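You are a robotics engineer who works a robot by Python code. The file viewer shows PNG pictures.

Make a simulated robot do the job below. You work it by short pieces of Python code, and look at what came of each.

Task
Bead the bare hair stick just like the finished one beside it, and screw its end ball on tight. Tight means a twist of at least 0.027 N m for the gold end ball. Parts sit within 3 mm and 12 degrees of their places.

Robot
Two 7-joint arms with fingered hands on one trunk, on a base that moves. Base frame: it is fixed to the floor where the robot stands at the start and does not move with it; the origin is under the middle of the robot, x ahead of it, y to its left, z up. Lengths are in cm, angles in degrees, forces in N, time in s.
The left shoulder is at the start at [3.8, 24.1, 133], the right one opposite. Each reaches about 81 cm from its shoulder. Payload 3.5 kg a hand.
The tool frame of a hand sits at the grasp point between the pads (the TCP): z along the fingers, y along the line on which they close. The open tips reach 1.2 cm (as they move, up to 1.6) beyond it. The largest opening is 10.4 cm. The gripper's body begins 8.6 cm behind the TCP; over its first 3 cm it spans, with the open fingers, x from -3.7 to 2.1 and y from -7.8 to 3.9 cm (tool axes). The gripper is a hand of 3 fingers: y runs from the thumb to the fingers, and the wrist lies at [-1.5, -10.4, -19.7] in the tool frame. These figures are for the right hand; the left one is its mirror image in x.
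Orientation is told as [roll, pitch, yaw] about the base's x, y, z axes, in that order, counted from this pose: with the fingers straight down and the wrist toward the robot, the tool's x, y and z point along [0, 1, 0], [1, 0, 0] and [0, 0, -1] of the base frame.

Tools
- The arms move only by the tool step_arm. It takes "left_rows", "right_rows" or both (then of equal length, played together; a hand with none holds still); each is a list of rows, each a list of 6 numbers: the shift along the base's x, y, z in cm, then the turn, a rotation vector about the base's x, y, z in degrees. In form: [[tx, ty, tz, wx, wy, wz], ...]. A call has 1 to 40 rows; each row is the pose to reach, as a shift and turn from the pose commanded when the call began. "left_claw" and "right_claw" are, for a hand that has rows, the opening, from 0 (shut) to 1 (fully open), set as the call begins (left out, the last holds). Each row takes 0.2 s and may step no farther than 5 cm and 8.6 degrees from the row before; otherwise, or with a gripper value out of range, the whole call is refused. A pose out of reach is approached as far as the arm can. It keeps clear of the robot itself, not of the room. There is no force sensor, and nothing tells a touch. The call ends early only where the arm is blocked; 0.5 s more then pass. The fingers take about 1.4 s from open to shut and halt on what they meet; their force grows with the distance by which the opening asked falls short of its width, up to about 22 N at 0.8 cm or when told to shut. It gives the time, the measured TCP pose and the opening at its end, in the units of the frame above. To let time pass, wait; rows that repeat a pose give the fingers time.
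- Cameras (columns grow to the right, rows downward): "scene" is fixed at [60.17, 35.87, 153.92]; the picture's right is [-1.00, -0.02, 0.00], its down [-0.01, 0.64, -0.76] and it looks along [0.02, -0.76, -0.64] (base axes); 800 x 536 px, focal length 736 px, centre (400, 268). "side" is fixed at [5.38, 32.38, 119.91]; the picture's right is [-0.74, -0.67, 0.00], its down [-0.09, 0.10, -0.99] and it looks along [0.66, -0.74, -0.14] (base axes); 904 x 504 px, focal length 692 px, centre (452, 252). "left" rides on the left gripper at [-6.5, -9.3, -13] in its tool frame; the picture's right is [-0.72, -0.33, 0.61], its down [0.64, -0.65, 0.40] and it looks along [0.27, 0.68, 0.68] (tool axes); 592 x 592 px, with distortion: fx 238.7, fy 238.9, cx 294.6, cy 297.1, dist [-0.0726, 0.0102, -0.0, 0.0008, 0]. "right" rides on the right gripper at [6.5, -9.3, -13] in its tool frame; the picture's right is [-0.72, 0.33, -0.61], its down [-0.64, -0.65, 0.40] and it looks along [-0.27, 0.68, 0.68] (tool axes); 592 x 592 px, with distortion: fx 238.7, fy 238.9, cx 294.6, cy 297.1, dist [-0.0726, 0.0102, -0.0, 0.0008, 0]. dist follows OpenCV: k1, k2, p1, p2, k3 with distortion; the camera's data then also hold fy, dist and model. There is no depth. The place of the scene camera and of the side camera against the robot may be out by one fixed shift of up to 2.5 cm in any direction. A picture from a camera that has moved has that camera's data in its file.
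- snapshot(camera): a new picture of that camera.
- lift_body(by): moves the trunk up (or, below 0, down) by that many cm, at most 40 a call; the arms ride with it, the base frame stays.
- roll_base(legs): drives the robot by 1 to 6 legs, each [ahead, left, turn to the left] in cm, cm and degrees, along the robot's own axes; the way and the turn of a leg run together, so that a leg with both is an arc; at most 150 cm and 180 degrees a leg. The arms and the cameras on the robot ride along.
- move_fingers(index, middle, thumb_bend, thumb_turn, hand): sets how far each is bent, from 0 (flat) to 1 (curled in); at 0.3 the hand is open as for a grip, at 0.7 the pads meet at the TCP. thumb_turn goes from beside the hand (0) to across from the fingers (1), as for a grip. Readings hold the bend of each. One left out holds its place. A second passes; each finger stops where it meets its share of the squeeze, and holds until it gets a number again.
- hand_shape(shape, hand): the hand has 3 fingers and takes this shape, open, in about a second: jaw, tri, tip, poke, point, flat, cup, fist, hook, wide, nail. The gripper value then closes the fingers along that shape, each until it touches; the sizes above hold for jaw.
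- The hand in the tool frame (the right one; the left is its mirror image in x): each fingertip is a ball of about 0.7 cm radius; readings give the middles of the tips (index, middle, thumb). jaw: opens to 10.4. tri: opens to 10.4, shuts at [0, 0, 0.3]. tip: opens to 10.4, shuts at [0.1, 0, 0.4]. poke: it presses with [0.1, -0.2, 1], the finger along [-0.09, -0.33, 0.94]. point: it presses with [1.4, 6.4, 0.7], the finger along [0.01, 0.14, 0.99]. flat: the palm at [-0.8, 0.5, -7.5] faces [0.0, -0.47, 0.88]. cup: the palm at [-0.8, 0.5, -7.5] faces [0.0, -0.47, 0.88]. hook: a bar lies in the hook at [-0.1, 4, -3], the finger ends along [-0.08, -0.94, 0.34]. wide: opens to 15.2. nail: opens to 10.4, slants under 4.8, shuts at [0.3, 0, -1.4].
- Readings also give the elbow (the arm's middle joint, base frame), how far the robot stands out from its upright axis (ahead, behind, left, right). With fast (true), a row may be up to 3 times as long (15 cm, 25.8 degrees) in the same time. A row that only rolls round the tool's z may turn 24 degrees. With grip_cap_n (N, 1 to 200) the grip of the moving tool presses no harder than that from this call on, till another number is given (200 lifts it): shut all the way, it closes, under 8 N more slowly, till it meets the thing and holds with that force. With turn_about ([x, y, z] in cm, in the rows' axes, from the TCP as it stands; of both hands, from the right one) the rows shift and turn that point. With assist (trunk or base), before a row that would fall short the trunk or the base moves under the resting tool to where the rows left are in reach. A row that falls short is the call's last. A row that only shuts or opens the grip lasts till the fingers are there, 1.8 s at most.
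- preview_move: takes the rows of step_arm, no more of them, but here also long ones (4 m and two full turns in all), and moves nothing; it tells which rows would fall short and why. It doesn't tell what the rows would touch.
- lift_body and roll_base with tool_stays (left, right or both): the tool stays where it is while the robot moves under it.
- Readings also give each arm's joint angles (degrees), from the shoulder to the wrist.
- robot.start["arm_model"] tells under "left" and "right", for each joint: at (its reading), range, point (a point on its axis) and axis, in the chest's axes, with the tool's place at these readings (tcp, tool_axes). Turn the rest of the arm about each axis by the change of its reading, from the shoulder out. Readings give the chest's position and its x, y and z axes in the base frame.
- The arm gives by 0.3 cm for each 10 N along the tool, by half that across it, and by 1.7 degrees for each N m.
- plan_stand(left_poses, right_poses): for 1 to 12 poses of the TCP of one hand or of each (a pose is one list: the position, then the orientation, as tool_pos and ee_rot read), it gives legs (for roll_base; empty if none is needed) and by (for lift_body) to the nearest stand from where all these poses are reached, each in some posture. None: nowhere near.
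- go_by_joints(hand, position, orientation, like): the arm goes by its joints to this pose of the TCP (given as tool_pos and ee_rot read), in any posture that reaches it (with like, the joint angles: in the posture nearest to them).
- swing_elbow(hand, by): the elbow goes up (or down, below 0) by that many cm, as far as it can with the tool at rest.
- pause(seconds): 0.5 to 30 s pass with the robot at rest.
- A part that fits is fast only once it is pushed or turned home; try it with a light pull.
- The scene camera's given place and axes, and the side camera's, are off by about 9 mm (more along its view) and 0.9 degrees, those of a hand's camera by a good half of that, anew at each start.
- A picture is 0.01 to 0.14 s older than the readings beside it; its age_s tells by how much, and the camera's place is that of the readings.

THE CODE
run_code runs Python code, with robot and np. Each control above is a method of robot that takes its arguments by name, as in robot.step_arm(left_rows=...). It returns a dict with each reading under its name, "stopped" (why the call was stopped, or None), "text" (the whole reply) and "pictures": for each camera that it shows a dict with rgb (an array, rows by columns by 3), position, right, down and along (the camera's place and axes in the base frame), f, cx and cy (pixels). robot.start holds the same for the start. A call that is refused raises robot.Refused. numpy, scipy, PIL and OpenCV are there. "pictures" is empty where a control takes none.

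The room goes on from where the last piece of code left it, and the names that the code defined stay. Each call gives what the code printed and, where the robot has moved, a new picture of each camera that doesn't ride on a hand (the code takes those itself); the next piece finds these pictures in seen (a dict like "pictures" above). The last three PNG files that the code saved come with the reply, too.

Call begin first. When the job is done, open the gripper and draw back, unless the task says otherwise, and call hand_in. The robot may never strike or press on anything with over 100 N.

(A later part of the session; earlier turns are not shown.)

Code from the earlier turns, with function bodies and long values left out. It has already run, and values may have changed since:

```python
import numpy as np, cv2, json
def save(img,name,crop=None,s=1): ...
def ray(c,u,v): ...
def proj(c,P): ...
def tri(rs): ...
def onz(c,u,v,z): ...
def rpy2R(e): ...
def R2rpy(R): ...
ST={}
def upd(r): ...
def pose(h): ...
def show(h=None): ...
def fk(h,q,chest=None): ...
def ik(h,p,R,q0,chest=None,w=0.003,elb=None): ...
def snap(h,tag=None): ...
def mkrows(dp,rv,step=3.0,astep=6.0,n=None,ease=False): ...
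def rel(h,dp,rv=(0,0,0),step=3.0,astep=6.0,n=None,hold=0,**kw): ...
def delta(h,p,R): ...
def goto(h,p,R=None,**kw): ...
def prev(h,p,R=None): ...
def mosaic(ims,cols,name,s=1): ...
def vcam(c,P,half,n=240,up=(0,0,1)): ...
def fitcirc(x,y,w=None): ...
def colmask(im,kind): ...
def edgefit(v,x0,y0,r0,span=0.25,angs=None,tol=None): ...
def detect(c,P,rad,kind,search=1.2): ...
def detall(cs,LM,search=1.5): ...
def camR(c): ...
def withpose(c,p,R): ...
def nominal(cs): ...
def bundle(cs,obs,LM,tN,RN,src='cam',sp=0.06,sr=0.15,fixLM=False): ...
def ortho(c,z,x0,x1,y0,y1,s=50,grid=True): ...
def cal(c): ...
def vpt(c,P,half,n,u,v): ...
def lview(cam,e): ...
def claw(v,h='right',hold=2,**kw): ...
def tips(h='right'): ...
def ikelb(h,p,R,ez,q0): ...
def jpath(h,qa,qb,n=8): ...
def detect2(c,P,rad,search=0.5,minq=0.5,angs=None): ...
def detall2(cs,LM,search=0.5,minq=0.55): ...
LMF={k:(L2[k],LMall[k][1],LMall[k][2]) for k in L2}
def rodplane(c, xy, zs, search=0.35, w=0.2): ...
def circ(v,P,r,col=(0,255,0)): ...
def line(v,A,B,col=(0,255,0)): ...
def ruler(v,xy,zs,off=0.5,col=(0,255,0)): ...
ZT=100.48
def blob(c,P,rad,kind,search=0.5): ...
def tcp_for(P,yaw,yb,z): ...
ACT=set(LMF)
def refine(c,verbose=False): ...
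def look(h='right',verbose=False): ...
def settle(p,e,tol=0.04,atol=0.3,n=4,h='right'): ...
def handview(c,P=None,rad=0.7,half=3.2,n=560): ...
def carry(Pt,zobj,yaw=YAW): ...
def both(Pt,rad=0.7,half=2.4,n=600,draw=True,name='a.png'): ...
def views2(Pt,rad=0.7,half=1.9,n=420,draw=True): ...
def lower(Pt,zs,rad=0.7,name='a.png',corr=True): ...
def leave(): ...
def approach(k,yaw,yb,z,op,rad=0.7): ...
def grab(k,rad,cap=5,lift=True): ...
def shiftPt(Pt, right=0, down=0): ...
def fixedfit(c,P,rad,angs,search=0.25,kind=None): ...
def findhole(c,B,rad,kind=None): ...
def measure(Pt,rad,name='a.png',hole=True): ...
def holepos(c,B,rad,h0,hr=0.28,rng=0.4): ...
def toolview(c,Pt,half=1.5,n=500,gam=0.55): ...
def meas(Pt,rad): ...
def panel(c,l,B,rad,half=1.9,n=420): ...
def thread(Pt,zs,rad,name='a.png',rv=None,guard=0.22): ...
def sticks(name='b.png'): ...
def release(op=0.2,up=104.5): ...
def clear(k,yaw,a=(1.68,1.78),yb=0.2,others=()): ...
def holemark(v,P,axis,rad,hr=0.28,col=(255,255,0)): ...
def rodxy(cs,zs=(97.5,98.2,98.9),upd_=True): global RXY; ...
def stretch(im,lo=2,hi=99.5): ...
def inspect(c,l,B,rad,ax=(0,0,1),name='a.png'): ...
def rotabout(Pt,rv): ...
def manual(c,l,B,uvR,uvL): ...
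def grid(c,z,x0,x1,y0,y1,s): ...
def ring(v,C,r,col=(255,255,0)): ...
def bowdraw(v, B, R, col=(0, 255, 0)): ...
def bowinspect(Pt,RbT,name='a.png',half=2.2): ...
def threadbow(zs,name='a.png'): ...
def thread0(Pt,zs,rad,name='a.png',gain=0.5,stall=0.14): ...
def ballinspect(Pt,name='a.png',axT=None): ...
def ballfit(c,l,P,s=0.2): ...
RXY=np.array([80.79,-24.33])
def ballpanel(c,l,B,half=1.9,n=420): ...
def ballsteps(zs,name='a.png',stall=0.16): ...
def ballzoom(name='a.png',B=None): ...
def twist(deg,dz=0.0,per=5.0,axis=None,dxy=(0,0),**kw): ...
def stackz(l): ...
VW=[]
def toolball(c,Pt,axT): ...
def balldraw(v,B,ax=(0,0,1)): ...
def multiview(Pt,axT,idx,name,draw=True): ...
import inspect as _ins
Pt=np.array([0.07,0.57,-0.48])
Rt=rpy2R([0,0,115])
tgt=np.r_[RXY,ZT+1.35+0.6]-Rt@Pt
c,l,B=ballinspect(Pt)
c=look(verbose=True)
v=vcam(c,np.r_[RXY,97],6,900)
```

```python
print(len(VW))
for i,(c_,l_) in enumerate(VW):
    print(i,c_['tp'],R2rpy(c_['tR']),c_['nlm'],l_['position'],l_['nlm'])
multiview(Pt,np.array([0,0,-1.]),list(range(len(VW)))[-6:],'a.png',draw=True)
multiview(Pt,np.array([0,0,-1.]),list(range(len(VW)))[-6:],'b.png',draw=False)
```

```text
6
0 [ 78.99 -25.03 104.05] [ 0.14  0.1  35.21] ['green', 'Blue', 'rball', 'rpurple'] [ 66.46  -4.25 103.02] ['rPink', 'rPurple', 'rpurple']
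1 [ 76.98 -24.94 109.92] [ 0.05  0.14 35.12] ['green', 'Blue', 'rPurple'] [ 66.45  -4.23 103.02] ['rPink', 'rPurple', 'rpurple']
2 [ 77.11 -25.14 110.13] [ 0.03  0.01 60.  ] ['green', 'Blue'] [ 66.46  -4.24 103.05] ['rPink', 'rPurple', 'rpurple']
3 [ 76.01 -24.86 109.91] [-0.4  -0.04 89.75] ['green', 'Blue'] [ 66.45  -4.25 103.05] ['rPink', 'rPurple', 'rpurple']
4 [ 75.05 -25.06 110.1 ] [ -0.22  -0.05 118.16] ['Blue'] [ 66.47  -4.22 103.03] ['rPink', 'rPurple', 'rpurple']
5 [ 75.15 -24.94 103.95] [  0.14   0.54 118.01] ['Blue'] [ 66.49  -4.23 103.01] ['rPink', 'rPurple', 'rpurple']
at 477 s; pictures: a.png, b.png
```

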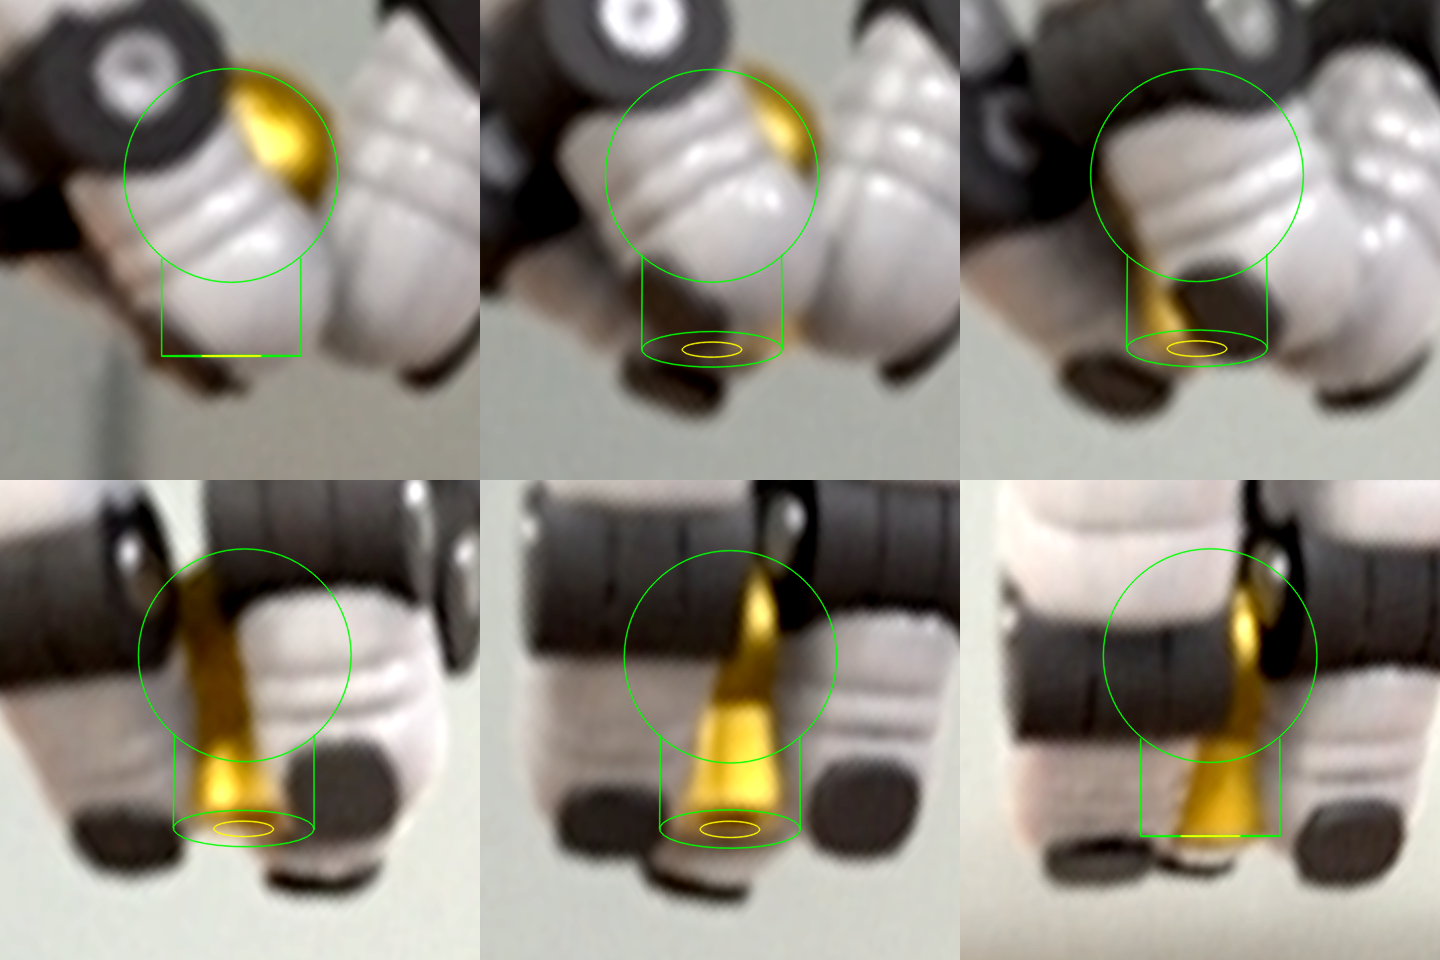

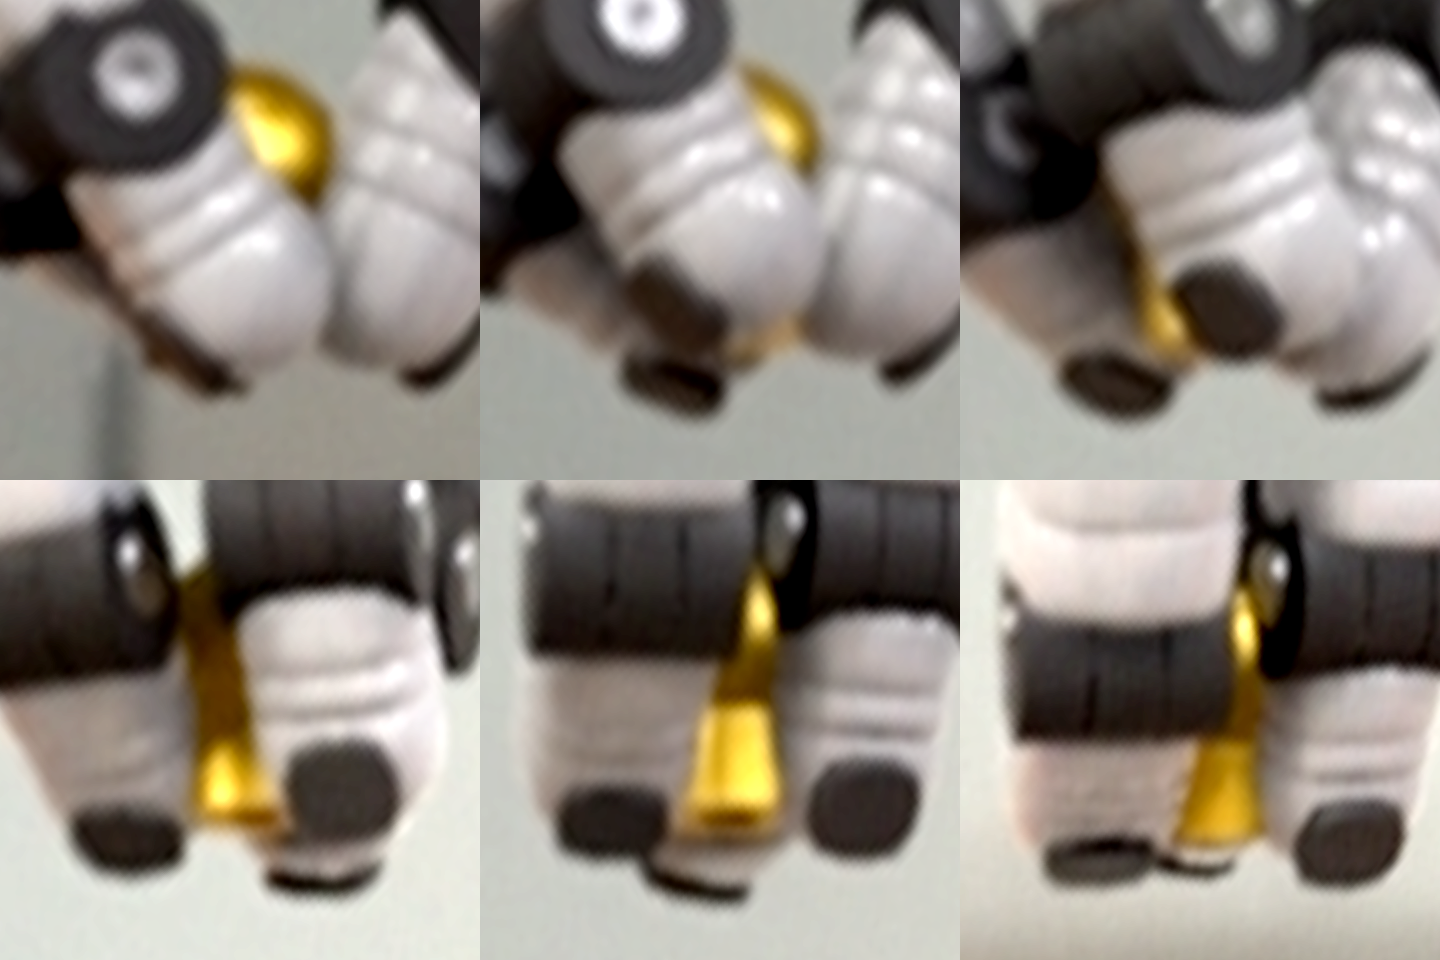

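```python
Pt=np.array([0.07,0.54,-0.47])
def stickrel(c,verbose=True):
    out=[]
    for z,r,angs in((97.62,1.0,np.r_[np.arange(-20,50,4),np.arange(130,201,4)]),(90.35,1.0,np.r_[np.arange(0,70,4),np.arange(110,181,4)])):
        o,d=fixedfit(c,np.r_[RXY,z],r,angs,0.45);t=(z-o[2])/d[2];out.append((o+d*t)[:2]-RXY)
    return np.round(out,3)
def necks(c,l,B,name='a.png'):
    ims=[];raw=[]
    for k,half in((c,2.6),(l,1.6)):
        v=vcam(k,np.r_[RXY,100.3 if k is c else 100.9],half,640);v['rgb']=stretch((v['rgb']/255.)**0.7*255);raw.append(v['rgb'].copy());balldraw(v,B)
        circ(v,np.r_[RXY,99.1],0.7);circ(v,np.r_[RXY,97.6],1.0)
        if k is l: ruler(v,RXY,[99.9,100.1,100.3,100.5],1.0,(0,255,255))
        ims.append(v['rgb'])
    mosaic(raw+ims,2,name)
rel('right',[0,0,0.3],hold=1)
Rt=rpy2R([0,0,100]);tgt=np.r_[RXY,ZT+1.35+0.55]-Rt@Pt
goto('right',tgt,[0,0,100],step=1,hold=1)
c=settle(tgt,[0,0,100],tol=0.06,n=2);l=look('left');B=c['tp']+c['tR']@Pt
print(B,c['nlm'],stickrel(c),stackz(l));show('right');necks(c,l,B)
```

```text
settled 2 err [ 0.03 -0.03  0.01] [-0.2  -0.04 -0.3 ] 0
[ 80.75 -24.3  102.37] [] [[-0.13 -0.02]
 [-0.02  0.11]] [97.61 99.13]
right [80.92, -24.82, 101.9] [0.0, -0.2, 100.3] w 0.15 elb [59.3, -45.53, 115.12] q [91.4, 40.6, -68.0, 72.2, 113.9, -90.6, -66.3]
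at 480 s; pictures: scene, side, a.png
```

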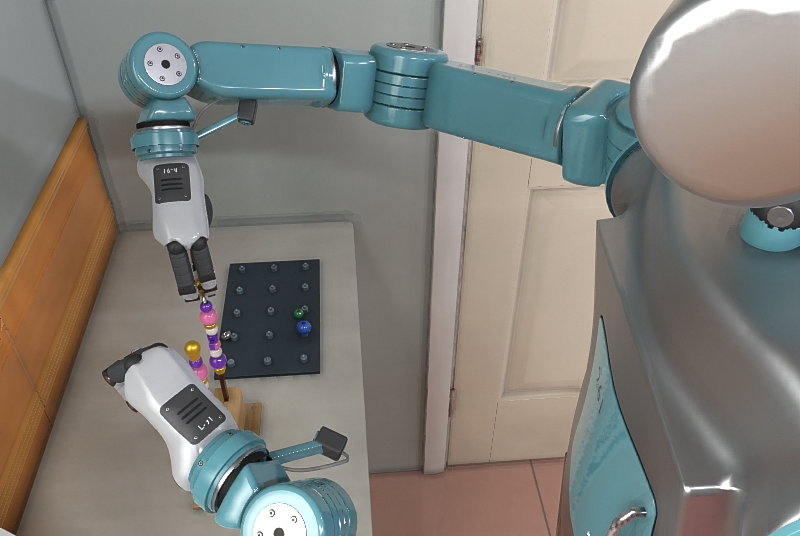

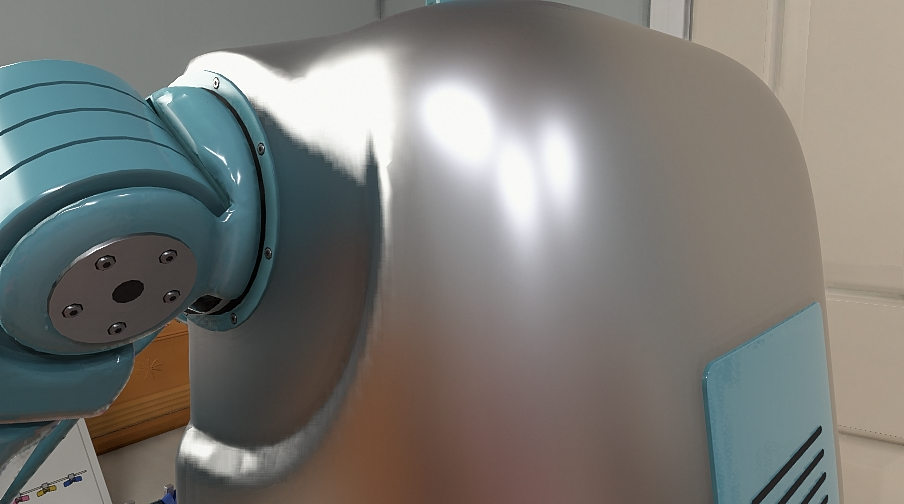

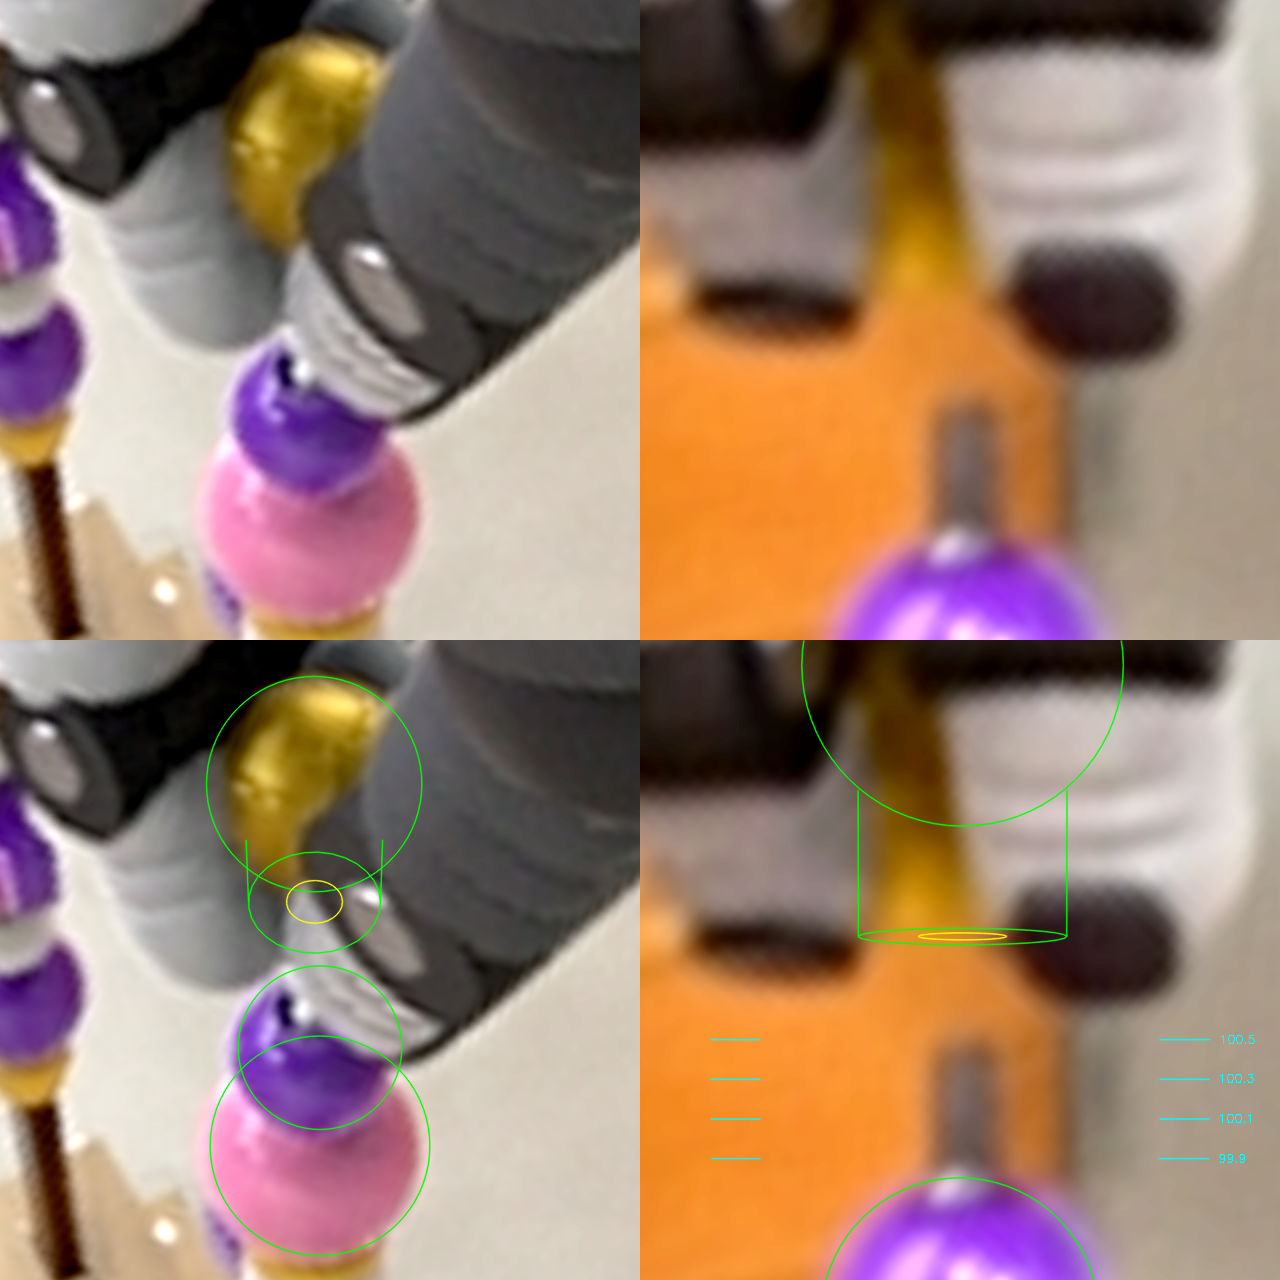

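```python
def panel3(c,l,B,n=400):
    v=toolview(c,Pt,1.6,n)['rgb'].copy();cv2.circle(v,(n//2,n//2),int(0.8/1.6*n/2),(0,255,0),1)
    w=vcam(l,np.r_[RXY,100.9],1.9,n);w['rgb']=stretch((w['rgb']/255.)**0.8*255);w2=dict(w);w2['rgb']=w['rgb'].copy();balldraw(w2,B);ruler(w2,RXY,[99.9,100.5],1.0,(0,255,255))
    return v,w['rgb'],w2['rgb']
def steps(zs,name='a.png',aim=None,gain=0.5):
    rows=[[],[],[]];c=look();B=c['tp']+c['tR']@Pt
    for z in zs:
        s=stickrel(c)[0];a=(RXY+s*0.8) if aim is None else np.array(aim)
        d=np.r_[(a-B[:2])*gain,z-B[2]]
        rel('right',d,step=0.15,hold=1)
        c=look();l=look('left');B=c['tp']+c['tR']@Pt
        for r_,im in zip(rows,panel3(c,l,B)): r_.append(im)
        print(z,'B',B,'stick',RXY+stickrel(c)[0],'w',ST['right_gripper_width'],ST['right_fingertips'])
    mosaic(sum(rows,[]),len(zs),name);return c,l,B
c,l,B=steps([102.1,101.9,101.78,101.68])
```

```text
102.1 B [ 80.71 -24.4  102.05] stick [ 80.62 -24.49] w 0.15 [[0.84, 0.64, 0.26], [-0.89, 0.62, 0.31], [0.09, -0.57, 0.17]]
101.9 B [ 80.65 -24.18 101.96] stick [ 80.56 -24.22] w 0.15 [[0.84, 0.64, 0.26], [-0.89, 0.62, 0.31], [0.09, -0.57, 0.17]]
101.78 B [ 80.71 -24.41 101.8 ] stick [ 80.68 -24.36] w 0.15 [[0.84, 0.64, 0.26], [-0.89, 0.62, 0.31], [0.09, -0.57, 0.17]]
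101.68 B [ 80.7  -24.35 101.7 ] stick [ 80.62 -24.35] w 0.15 [[0.84, 0.64, 0.26], [-0.89, 0.62, 0.31], [0.09, -0.57, 0.17]]
at 483 s; pictures: scene, side, a.png
```

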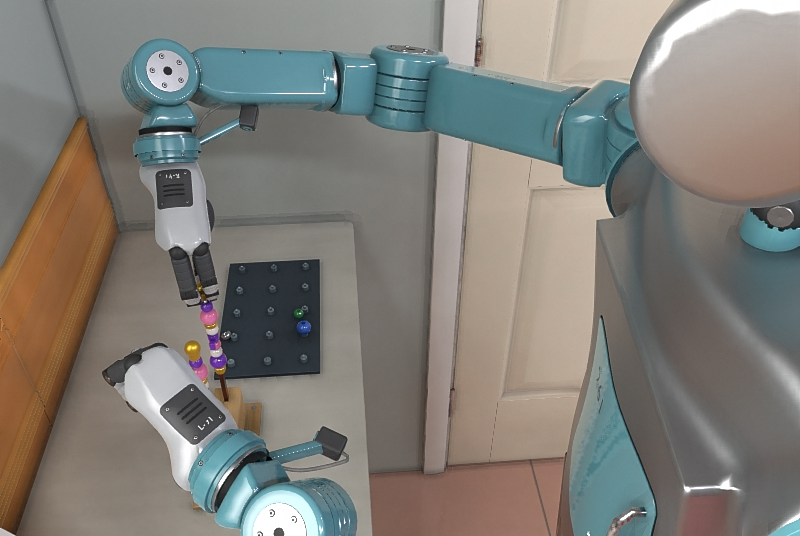

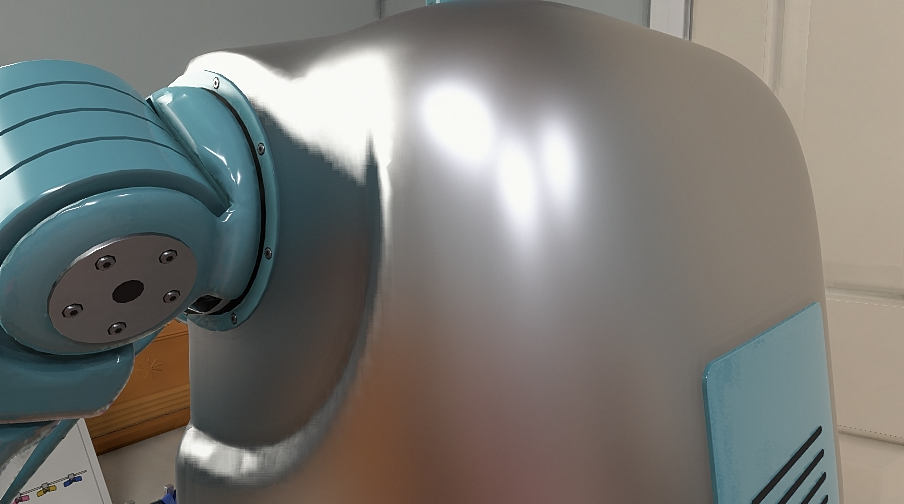

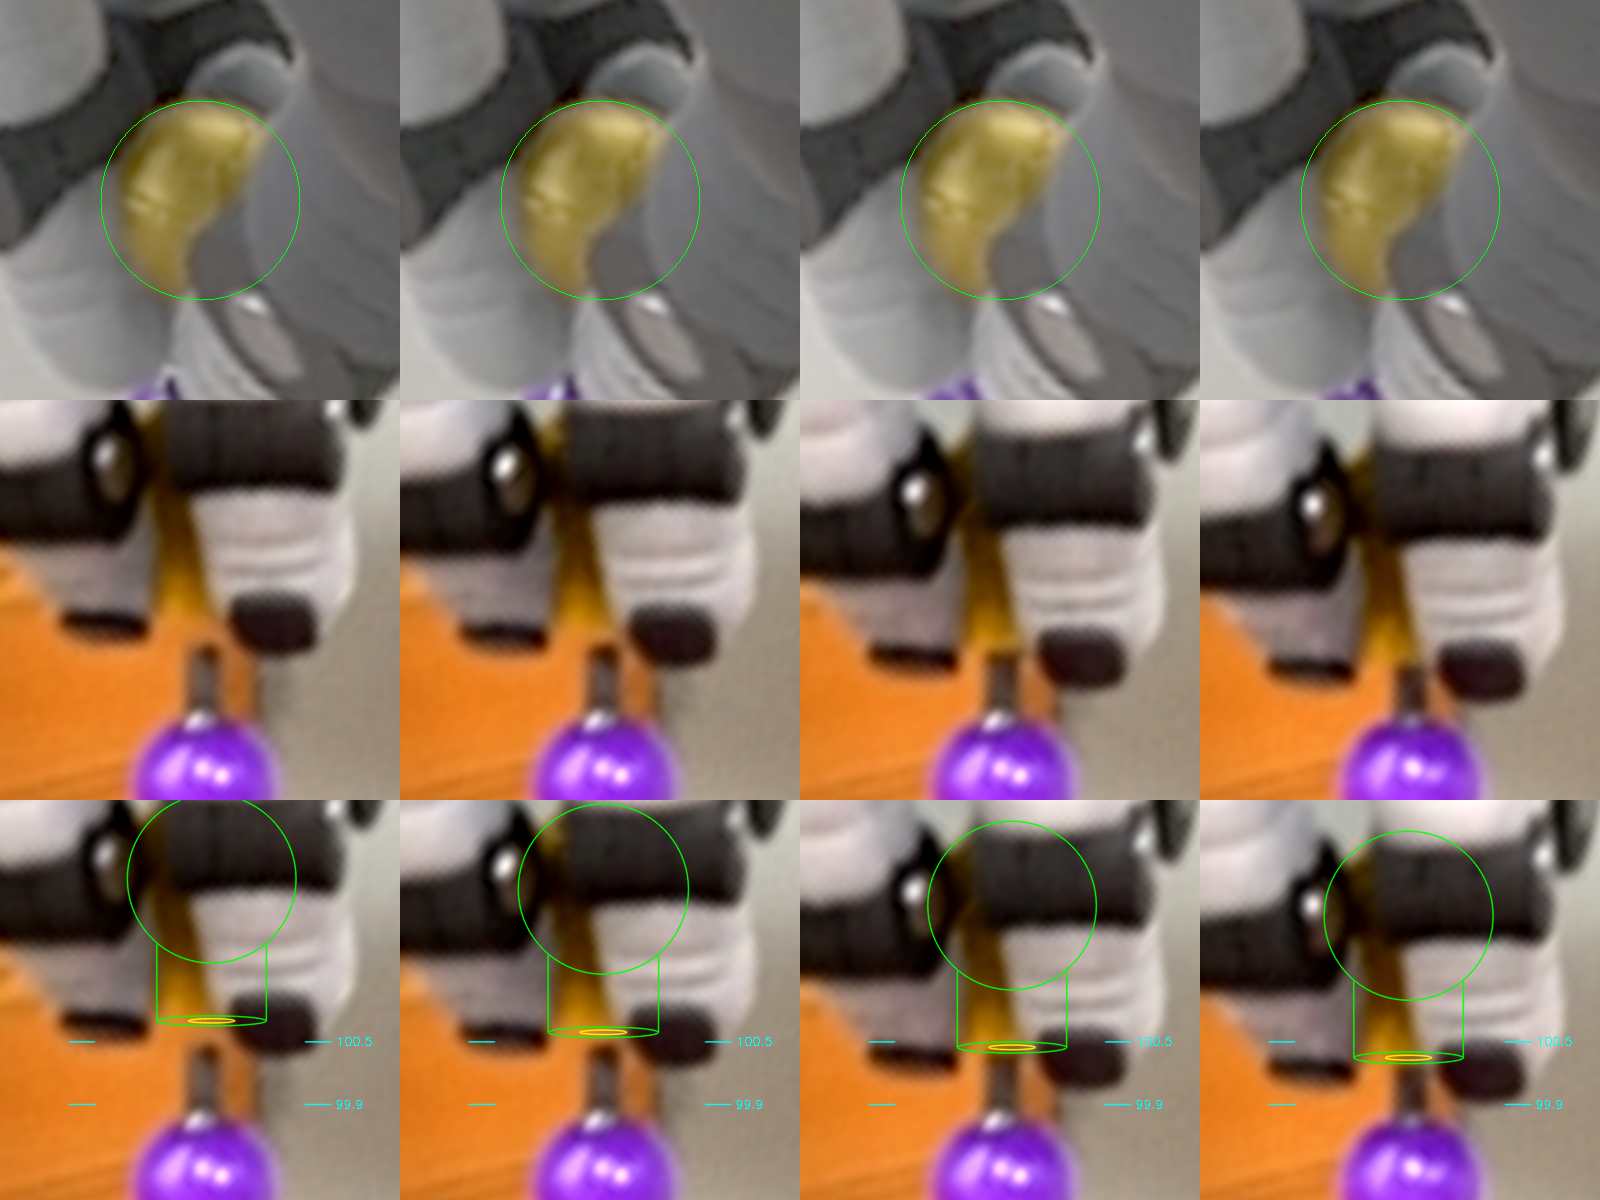

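```python
AIM=np.array([80.74,-24.33])
def turnsteps(lst,name='a.png',gain=0.4):
    rows=[[],[],[]];c=look();B=c['tp']+c['tR']@Pt
    for deg,dz in lst:
        twist(deg,dz,per=4,dxy=tuple((AIM-B[:2])*gain))
        c=look();l=look('left');B=c['tp']+c['tR']@Pt
        for r_,im in zip(rows,panel3(c,l,B)): r_.append(im)
        print(R2rpy(c['tR']),'B',B,'stick',RXY+stickrel(c)[0],len(c['nlm']),'w',ST['right_gripper_width'],ST['right_fingertips'])
    mosaic(sum(rows,[]),len(lst),name);return c,l,B
c,l,B=turnsteps([(-15,-0.06),(-20,-0.04),(-20,-0.03)])
```

```text
[-0.16 -0.41 85.22] B [ 80.73 -24.39 101.49] stick [ 80.58 -24.42] 1 w 0.15 [[0.84, 0.64, 0.26], [-0.89, 0.62, 0.31], [0.09, -0.57, 0.17]]
[-0.15 -0.01 65.3 ] B [ 80.72 -24.28 101.53] stick [ 80.66 -24.25] 3 w 0.18 [[0.94, 0.62, 0.46], [-0.89, 0.62, 0.31], [0.09, -0.57, 0.17]]
[-0.45 -0.32 45.26] B [ 80.78 -24.32 101.53] stick [ 80.82 -24.23] 5 w 0.01 [[0.76, 0.4, 0.32], [-0.92, 0.5, 0.32], [0.05, -0.37, 0.18]]
at 487 s; pictures: scene, side, a.png
```

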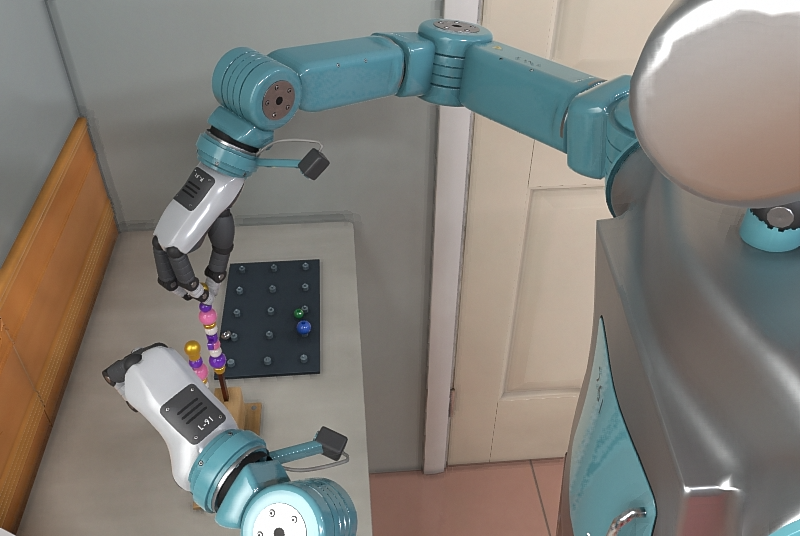

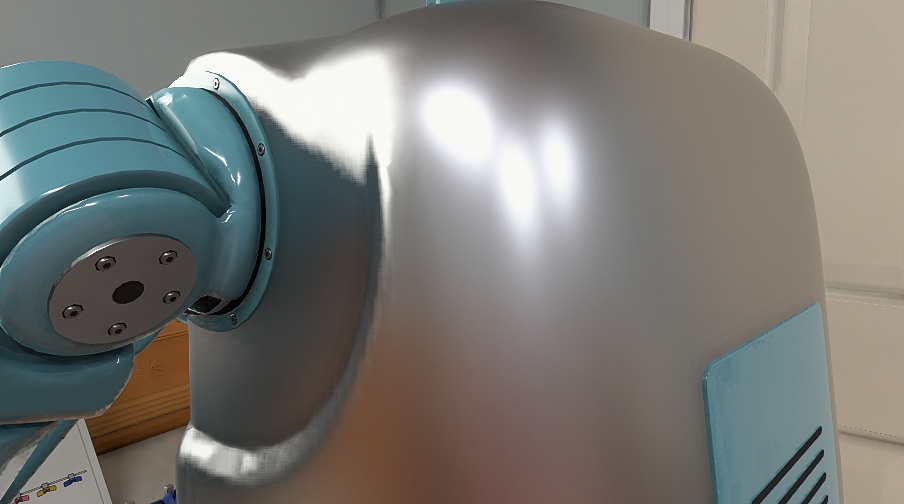

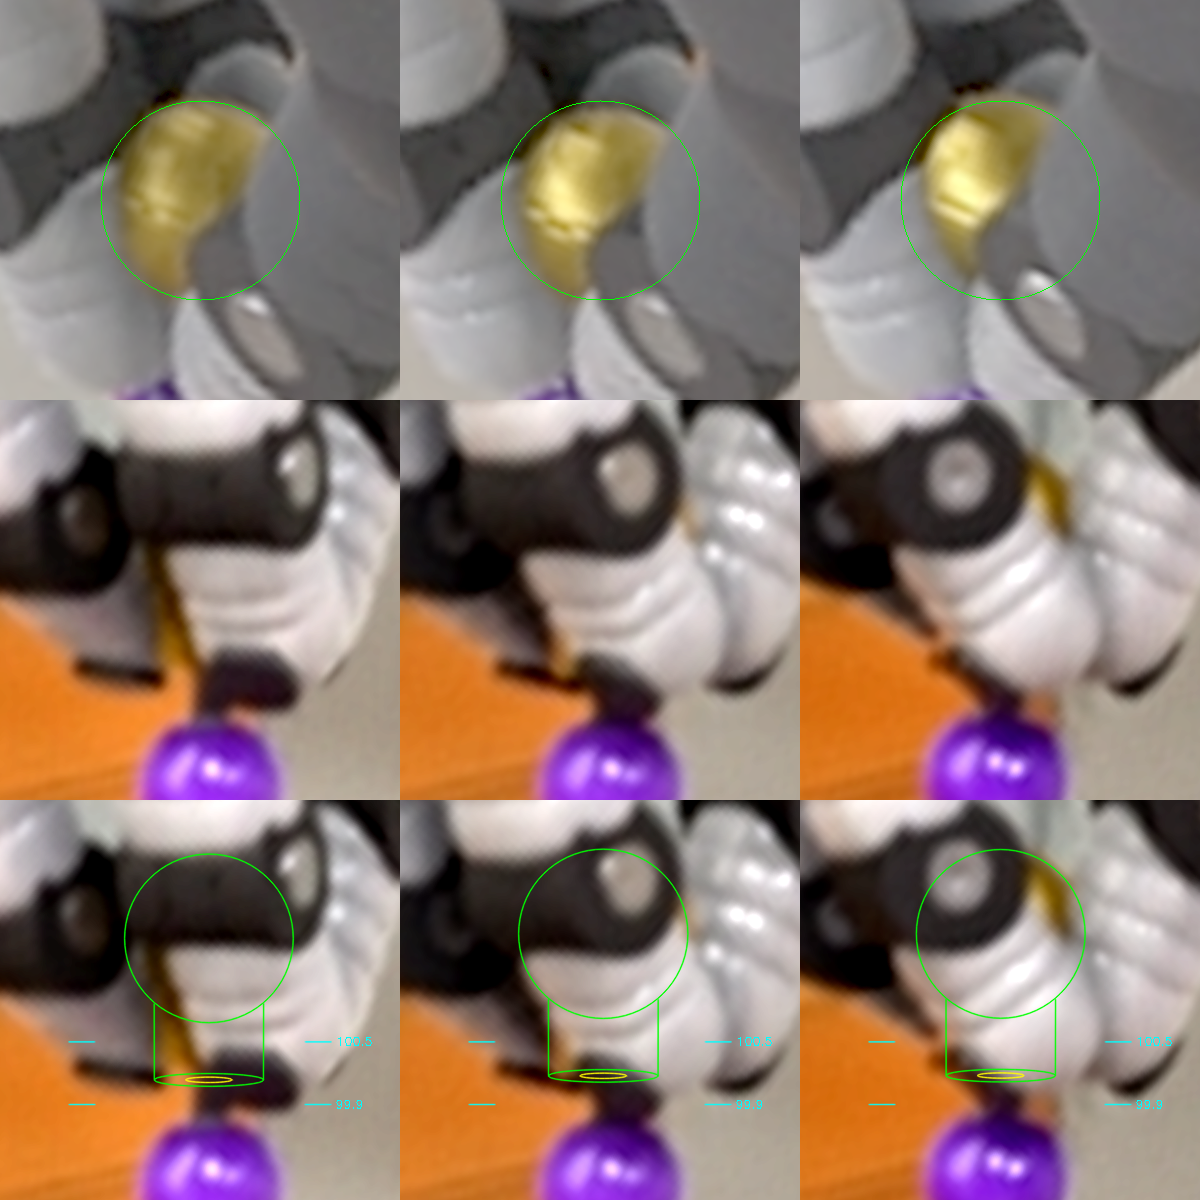

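```python
c=look();l=look('left');B=c['tp']+c['tR']@Pt
ballzoom('a.png',B); print(B,stackz(l),ST['right_fingertips'],ST['right_gripper_width'])
print({k:v for k,v in ST.items() if 'finger' in k or 'bend' in k})
sticks('b.png')
```

```text
[ 80.78 -24.32 101.53] [97.65 99.18] [[0.76, 0.4, 0.32], [-0.92, 0.5, 0.32], [0.05, -0.37, 0.18]] 0.01
{'left_bend': [1.0, 1.0, 0.85, 0.85], 'left_fingertips': [[-0.59, -0.53, -5.79], [1.04, -0.69, -5.77], [-1.83, 1.77, -1.9]], 'right_bend': [0.71, 0.71, 0.71, 1.0], 'right_fingertips': [[0.76, 0.4, 0.32], [-0.92, 0.5, 0.32], [0.05, -0.37, 0.18]]}
at 487 s; pictures: a.png, b.png
```

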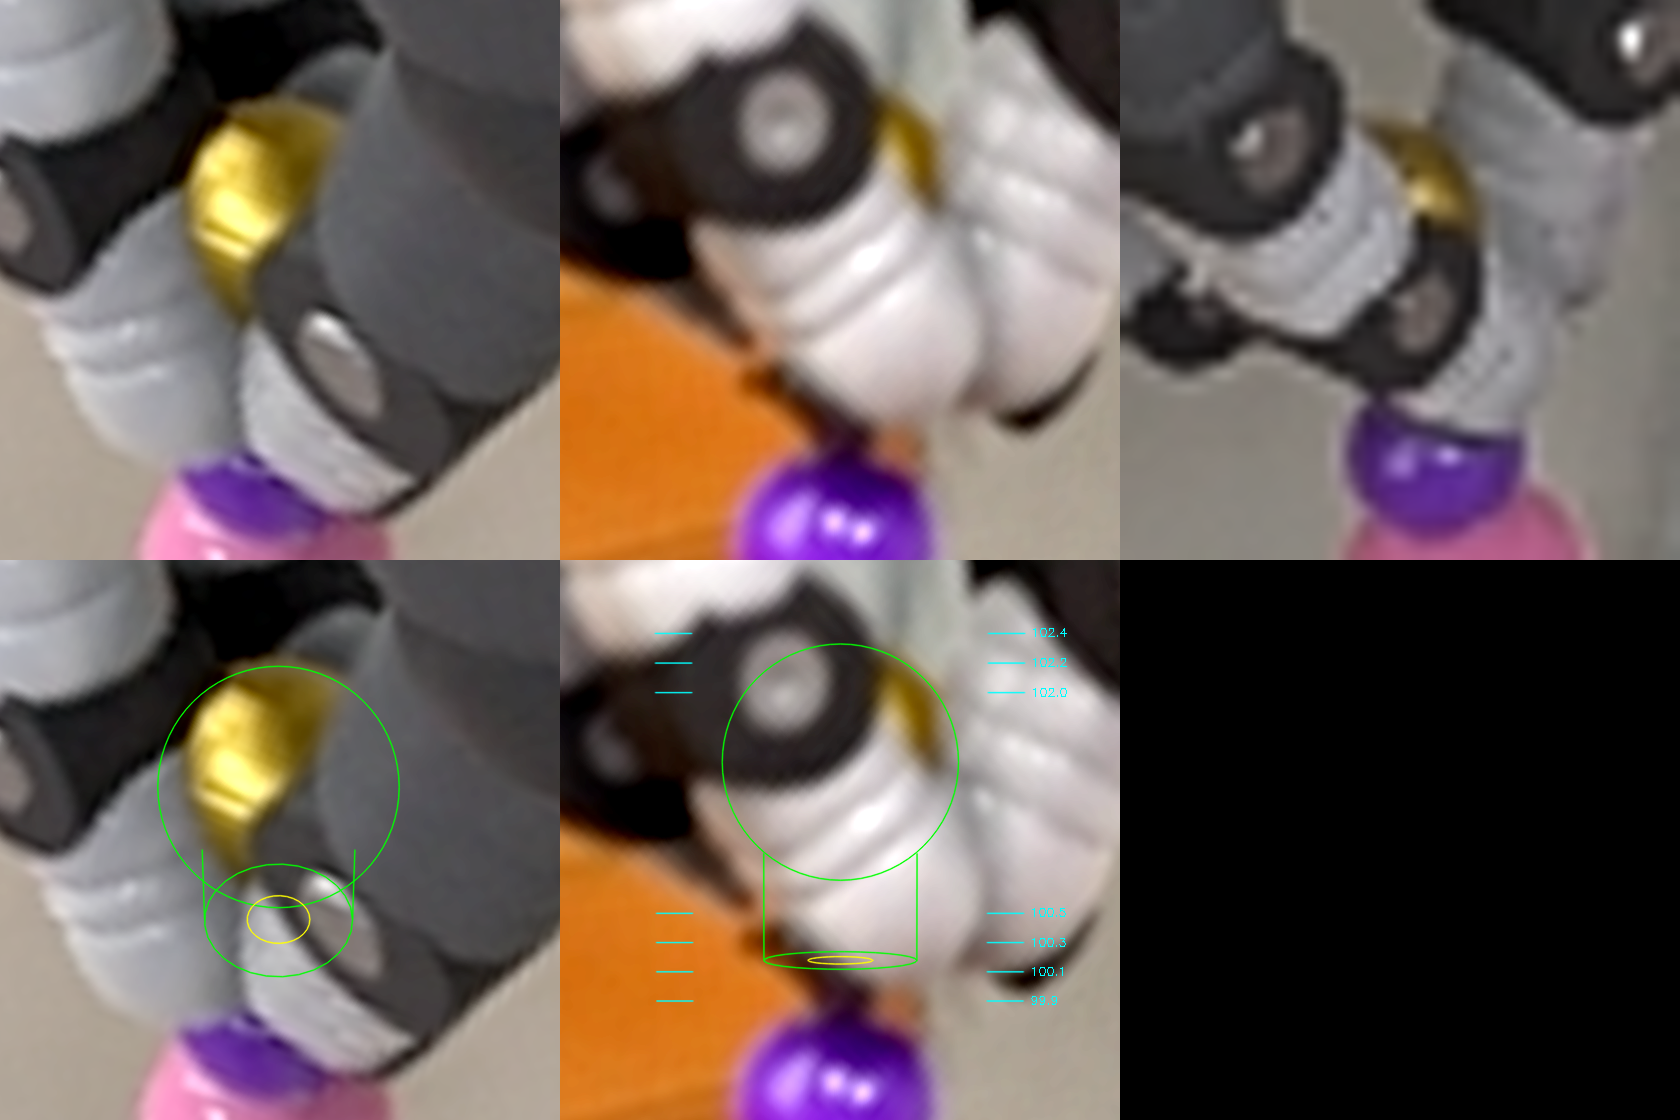

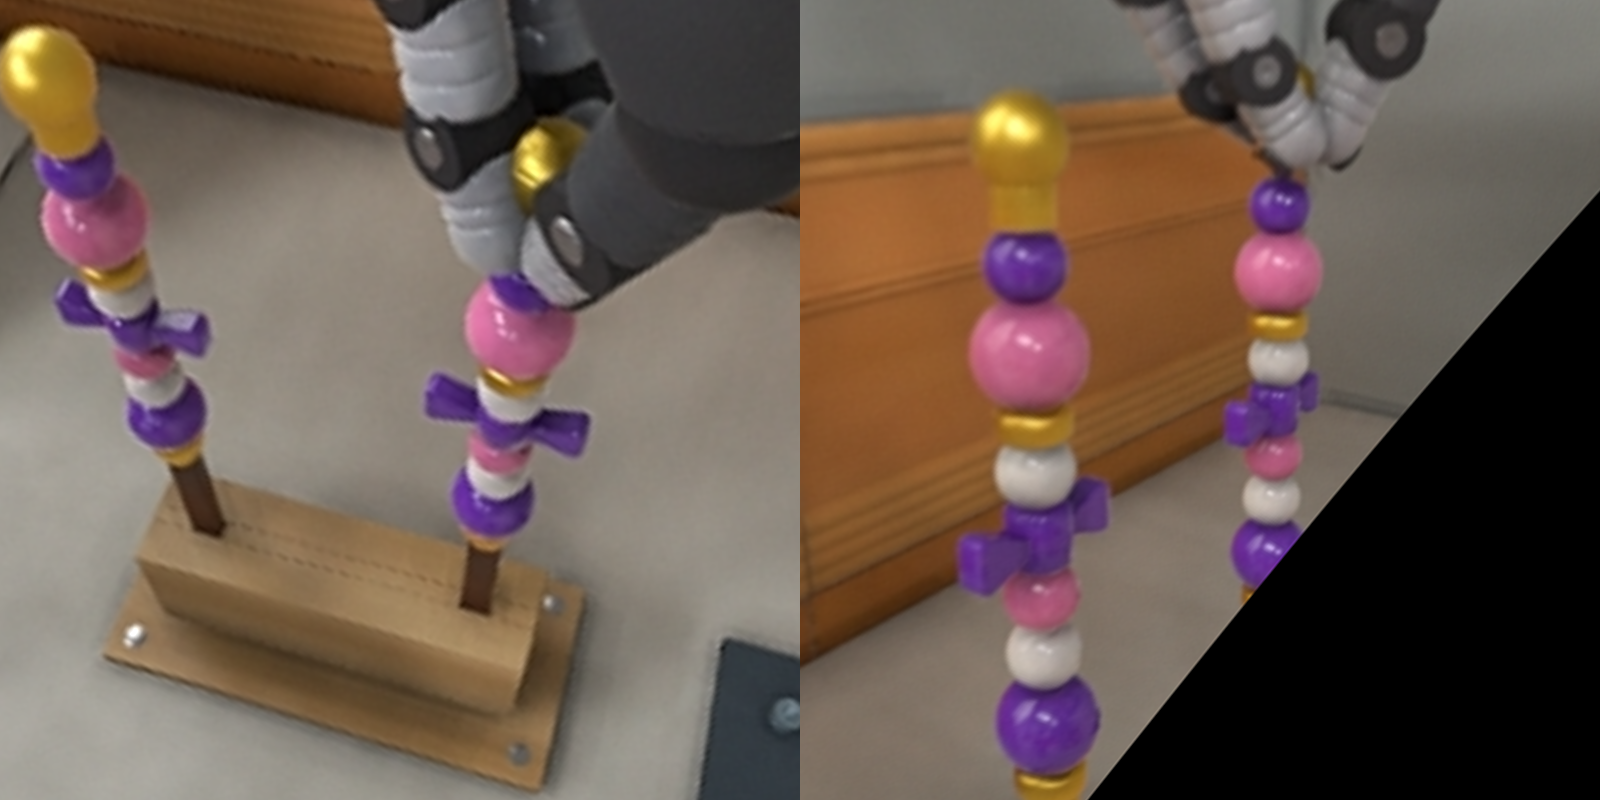

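```python
AIM=np.array([80.78,-24.33])
def turnsteps(lst,name='a.png',gain=0.4):
    rows=[[],[],[]];c=look();B=c['tp']+c['tR']@Pt
    for deg,dz in lst:
        twist(deg,dz,per=4,dxy=tuple((AIM-B[:2])*gain))
        c=look();l=look('left');B=c['tp']+c['tR']@Pt
        for r_,im in zip(rows,panel3(c,l,B)): r_.append(im)
        print(R2rpy(c['tR']),'B',B,'stick',RXY+stickrel(c)[0],stackz(l),len(c['nlm']),'w',ST['right_gripper_width'],ST['right_fingertips'])
    mosaic(sum(rows,[]),len(lst),name);return c,l,B
c,l,B=turnsteps([(-20,-0.04),(-20,-0.03),(-20,-0.03),(-20,-0.03)])
```

```text
[-0.05 -0.09 25.14] B [ 80.71 -24.34 101.45] stick [ 80.71 -24.25] [97.6  99.11] 5 w 0.01 [[0.84, 0.43, 0.42], [-0.87, 0.41, 0.36], [0.05, -0.37, 0.18]]
[ 0.03 -0.03  5.21] B [ 80.68 -24.34 101.42] stick [ 80.69 -24.26] [97.65 99.14] 5 w 0.01 [[0.84, 0.43, 0.42], [-0.87, 0.41, 0.36], [0.05, -0.37, 0.18]]
[ -0.16   0.12 -14.77] B [ 80.66 -24.38 101.36] stick [ 80.66 -24.29] [97.63 99.09] 2 w 0.01 [[0.84, 0.43, 0.42], [-0.87, 0.41, 0.36], [0.05, -0.37, 0.18]]
[ -0.07   0.16 -34.7 ] B [ 80.7  -24.36 101.31] stick [ 80.71 -24.28] [97.6  99.09] 3 w 0.01 [[0.84, 0.43, 0.42], [-0.87, 0.41, 0.36], [0.05, -0.37, 0.18]]
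at 492 s; pictures: scene, side, a.png
```

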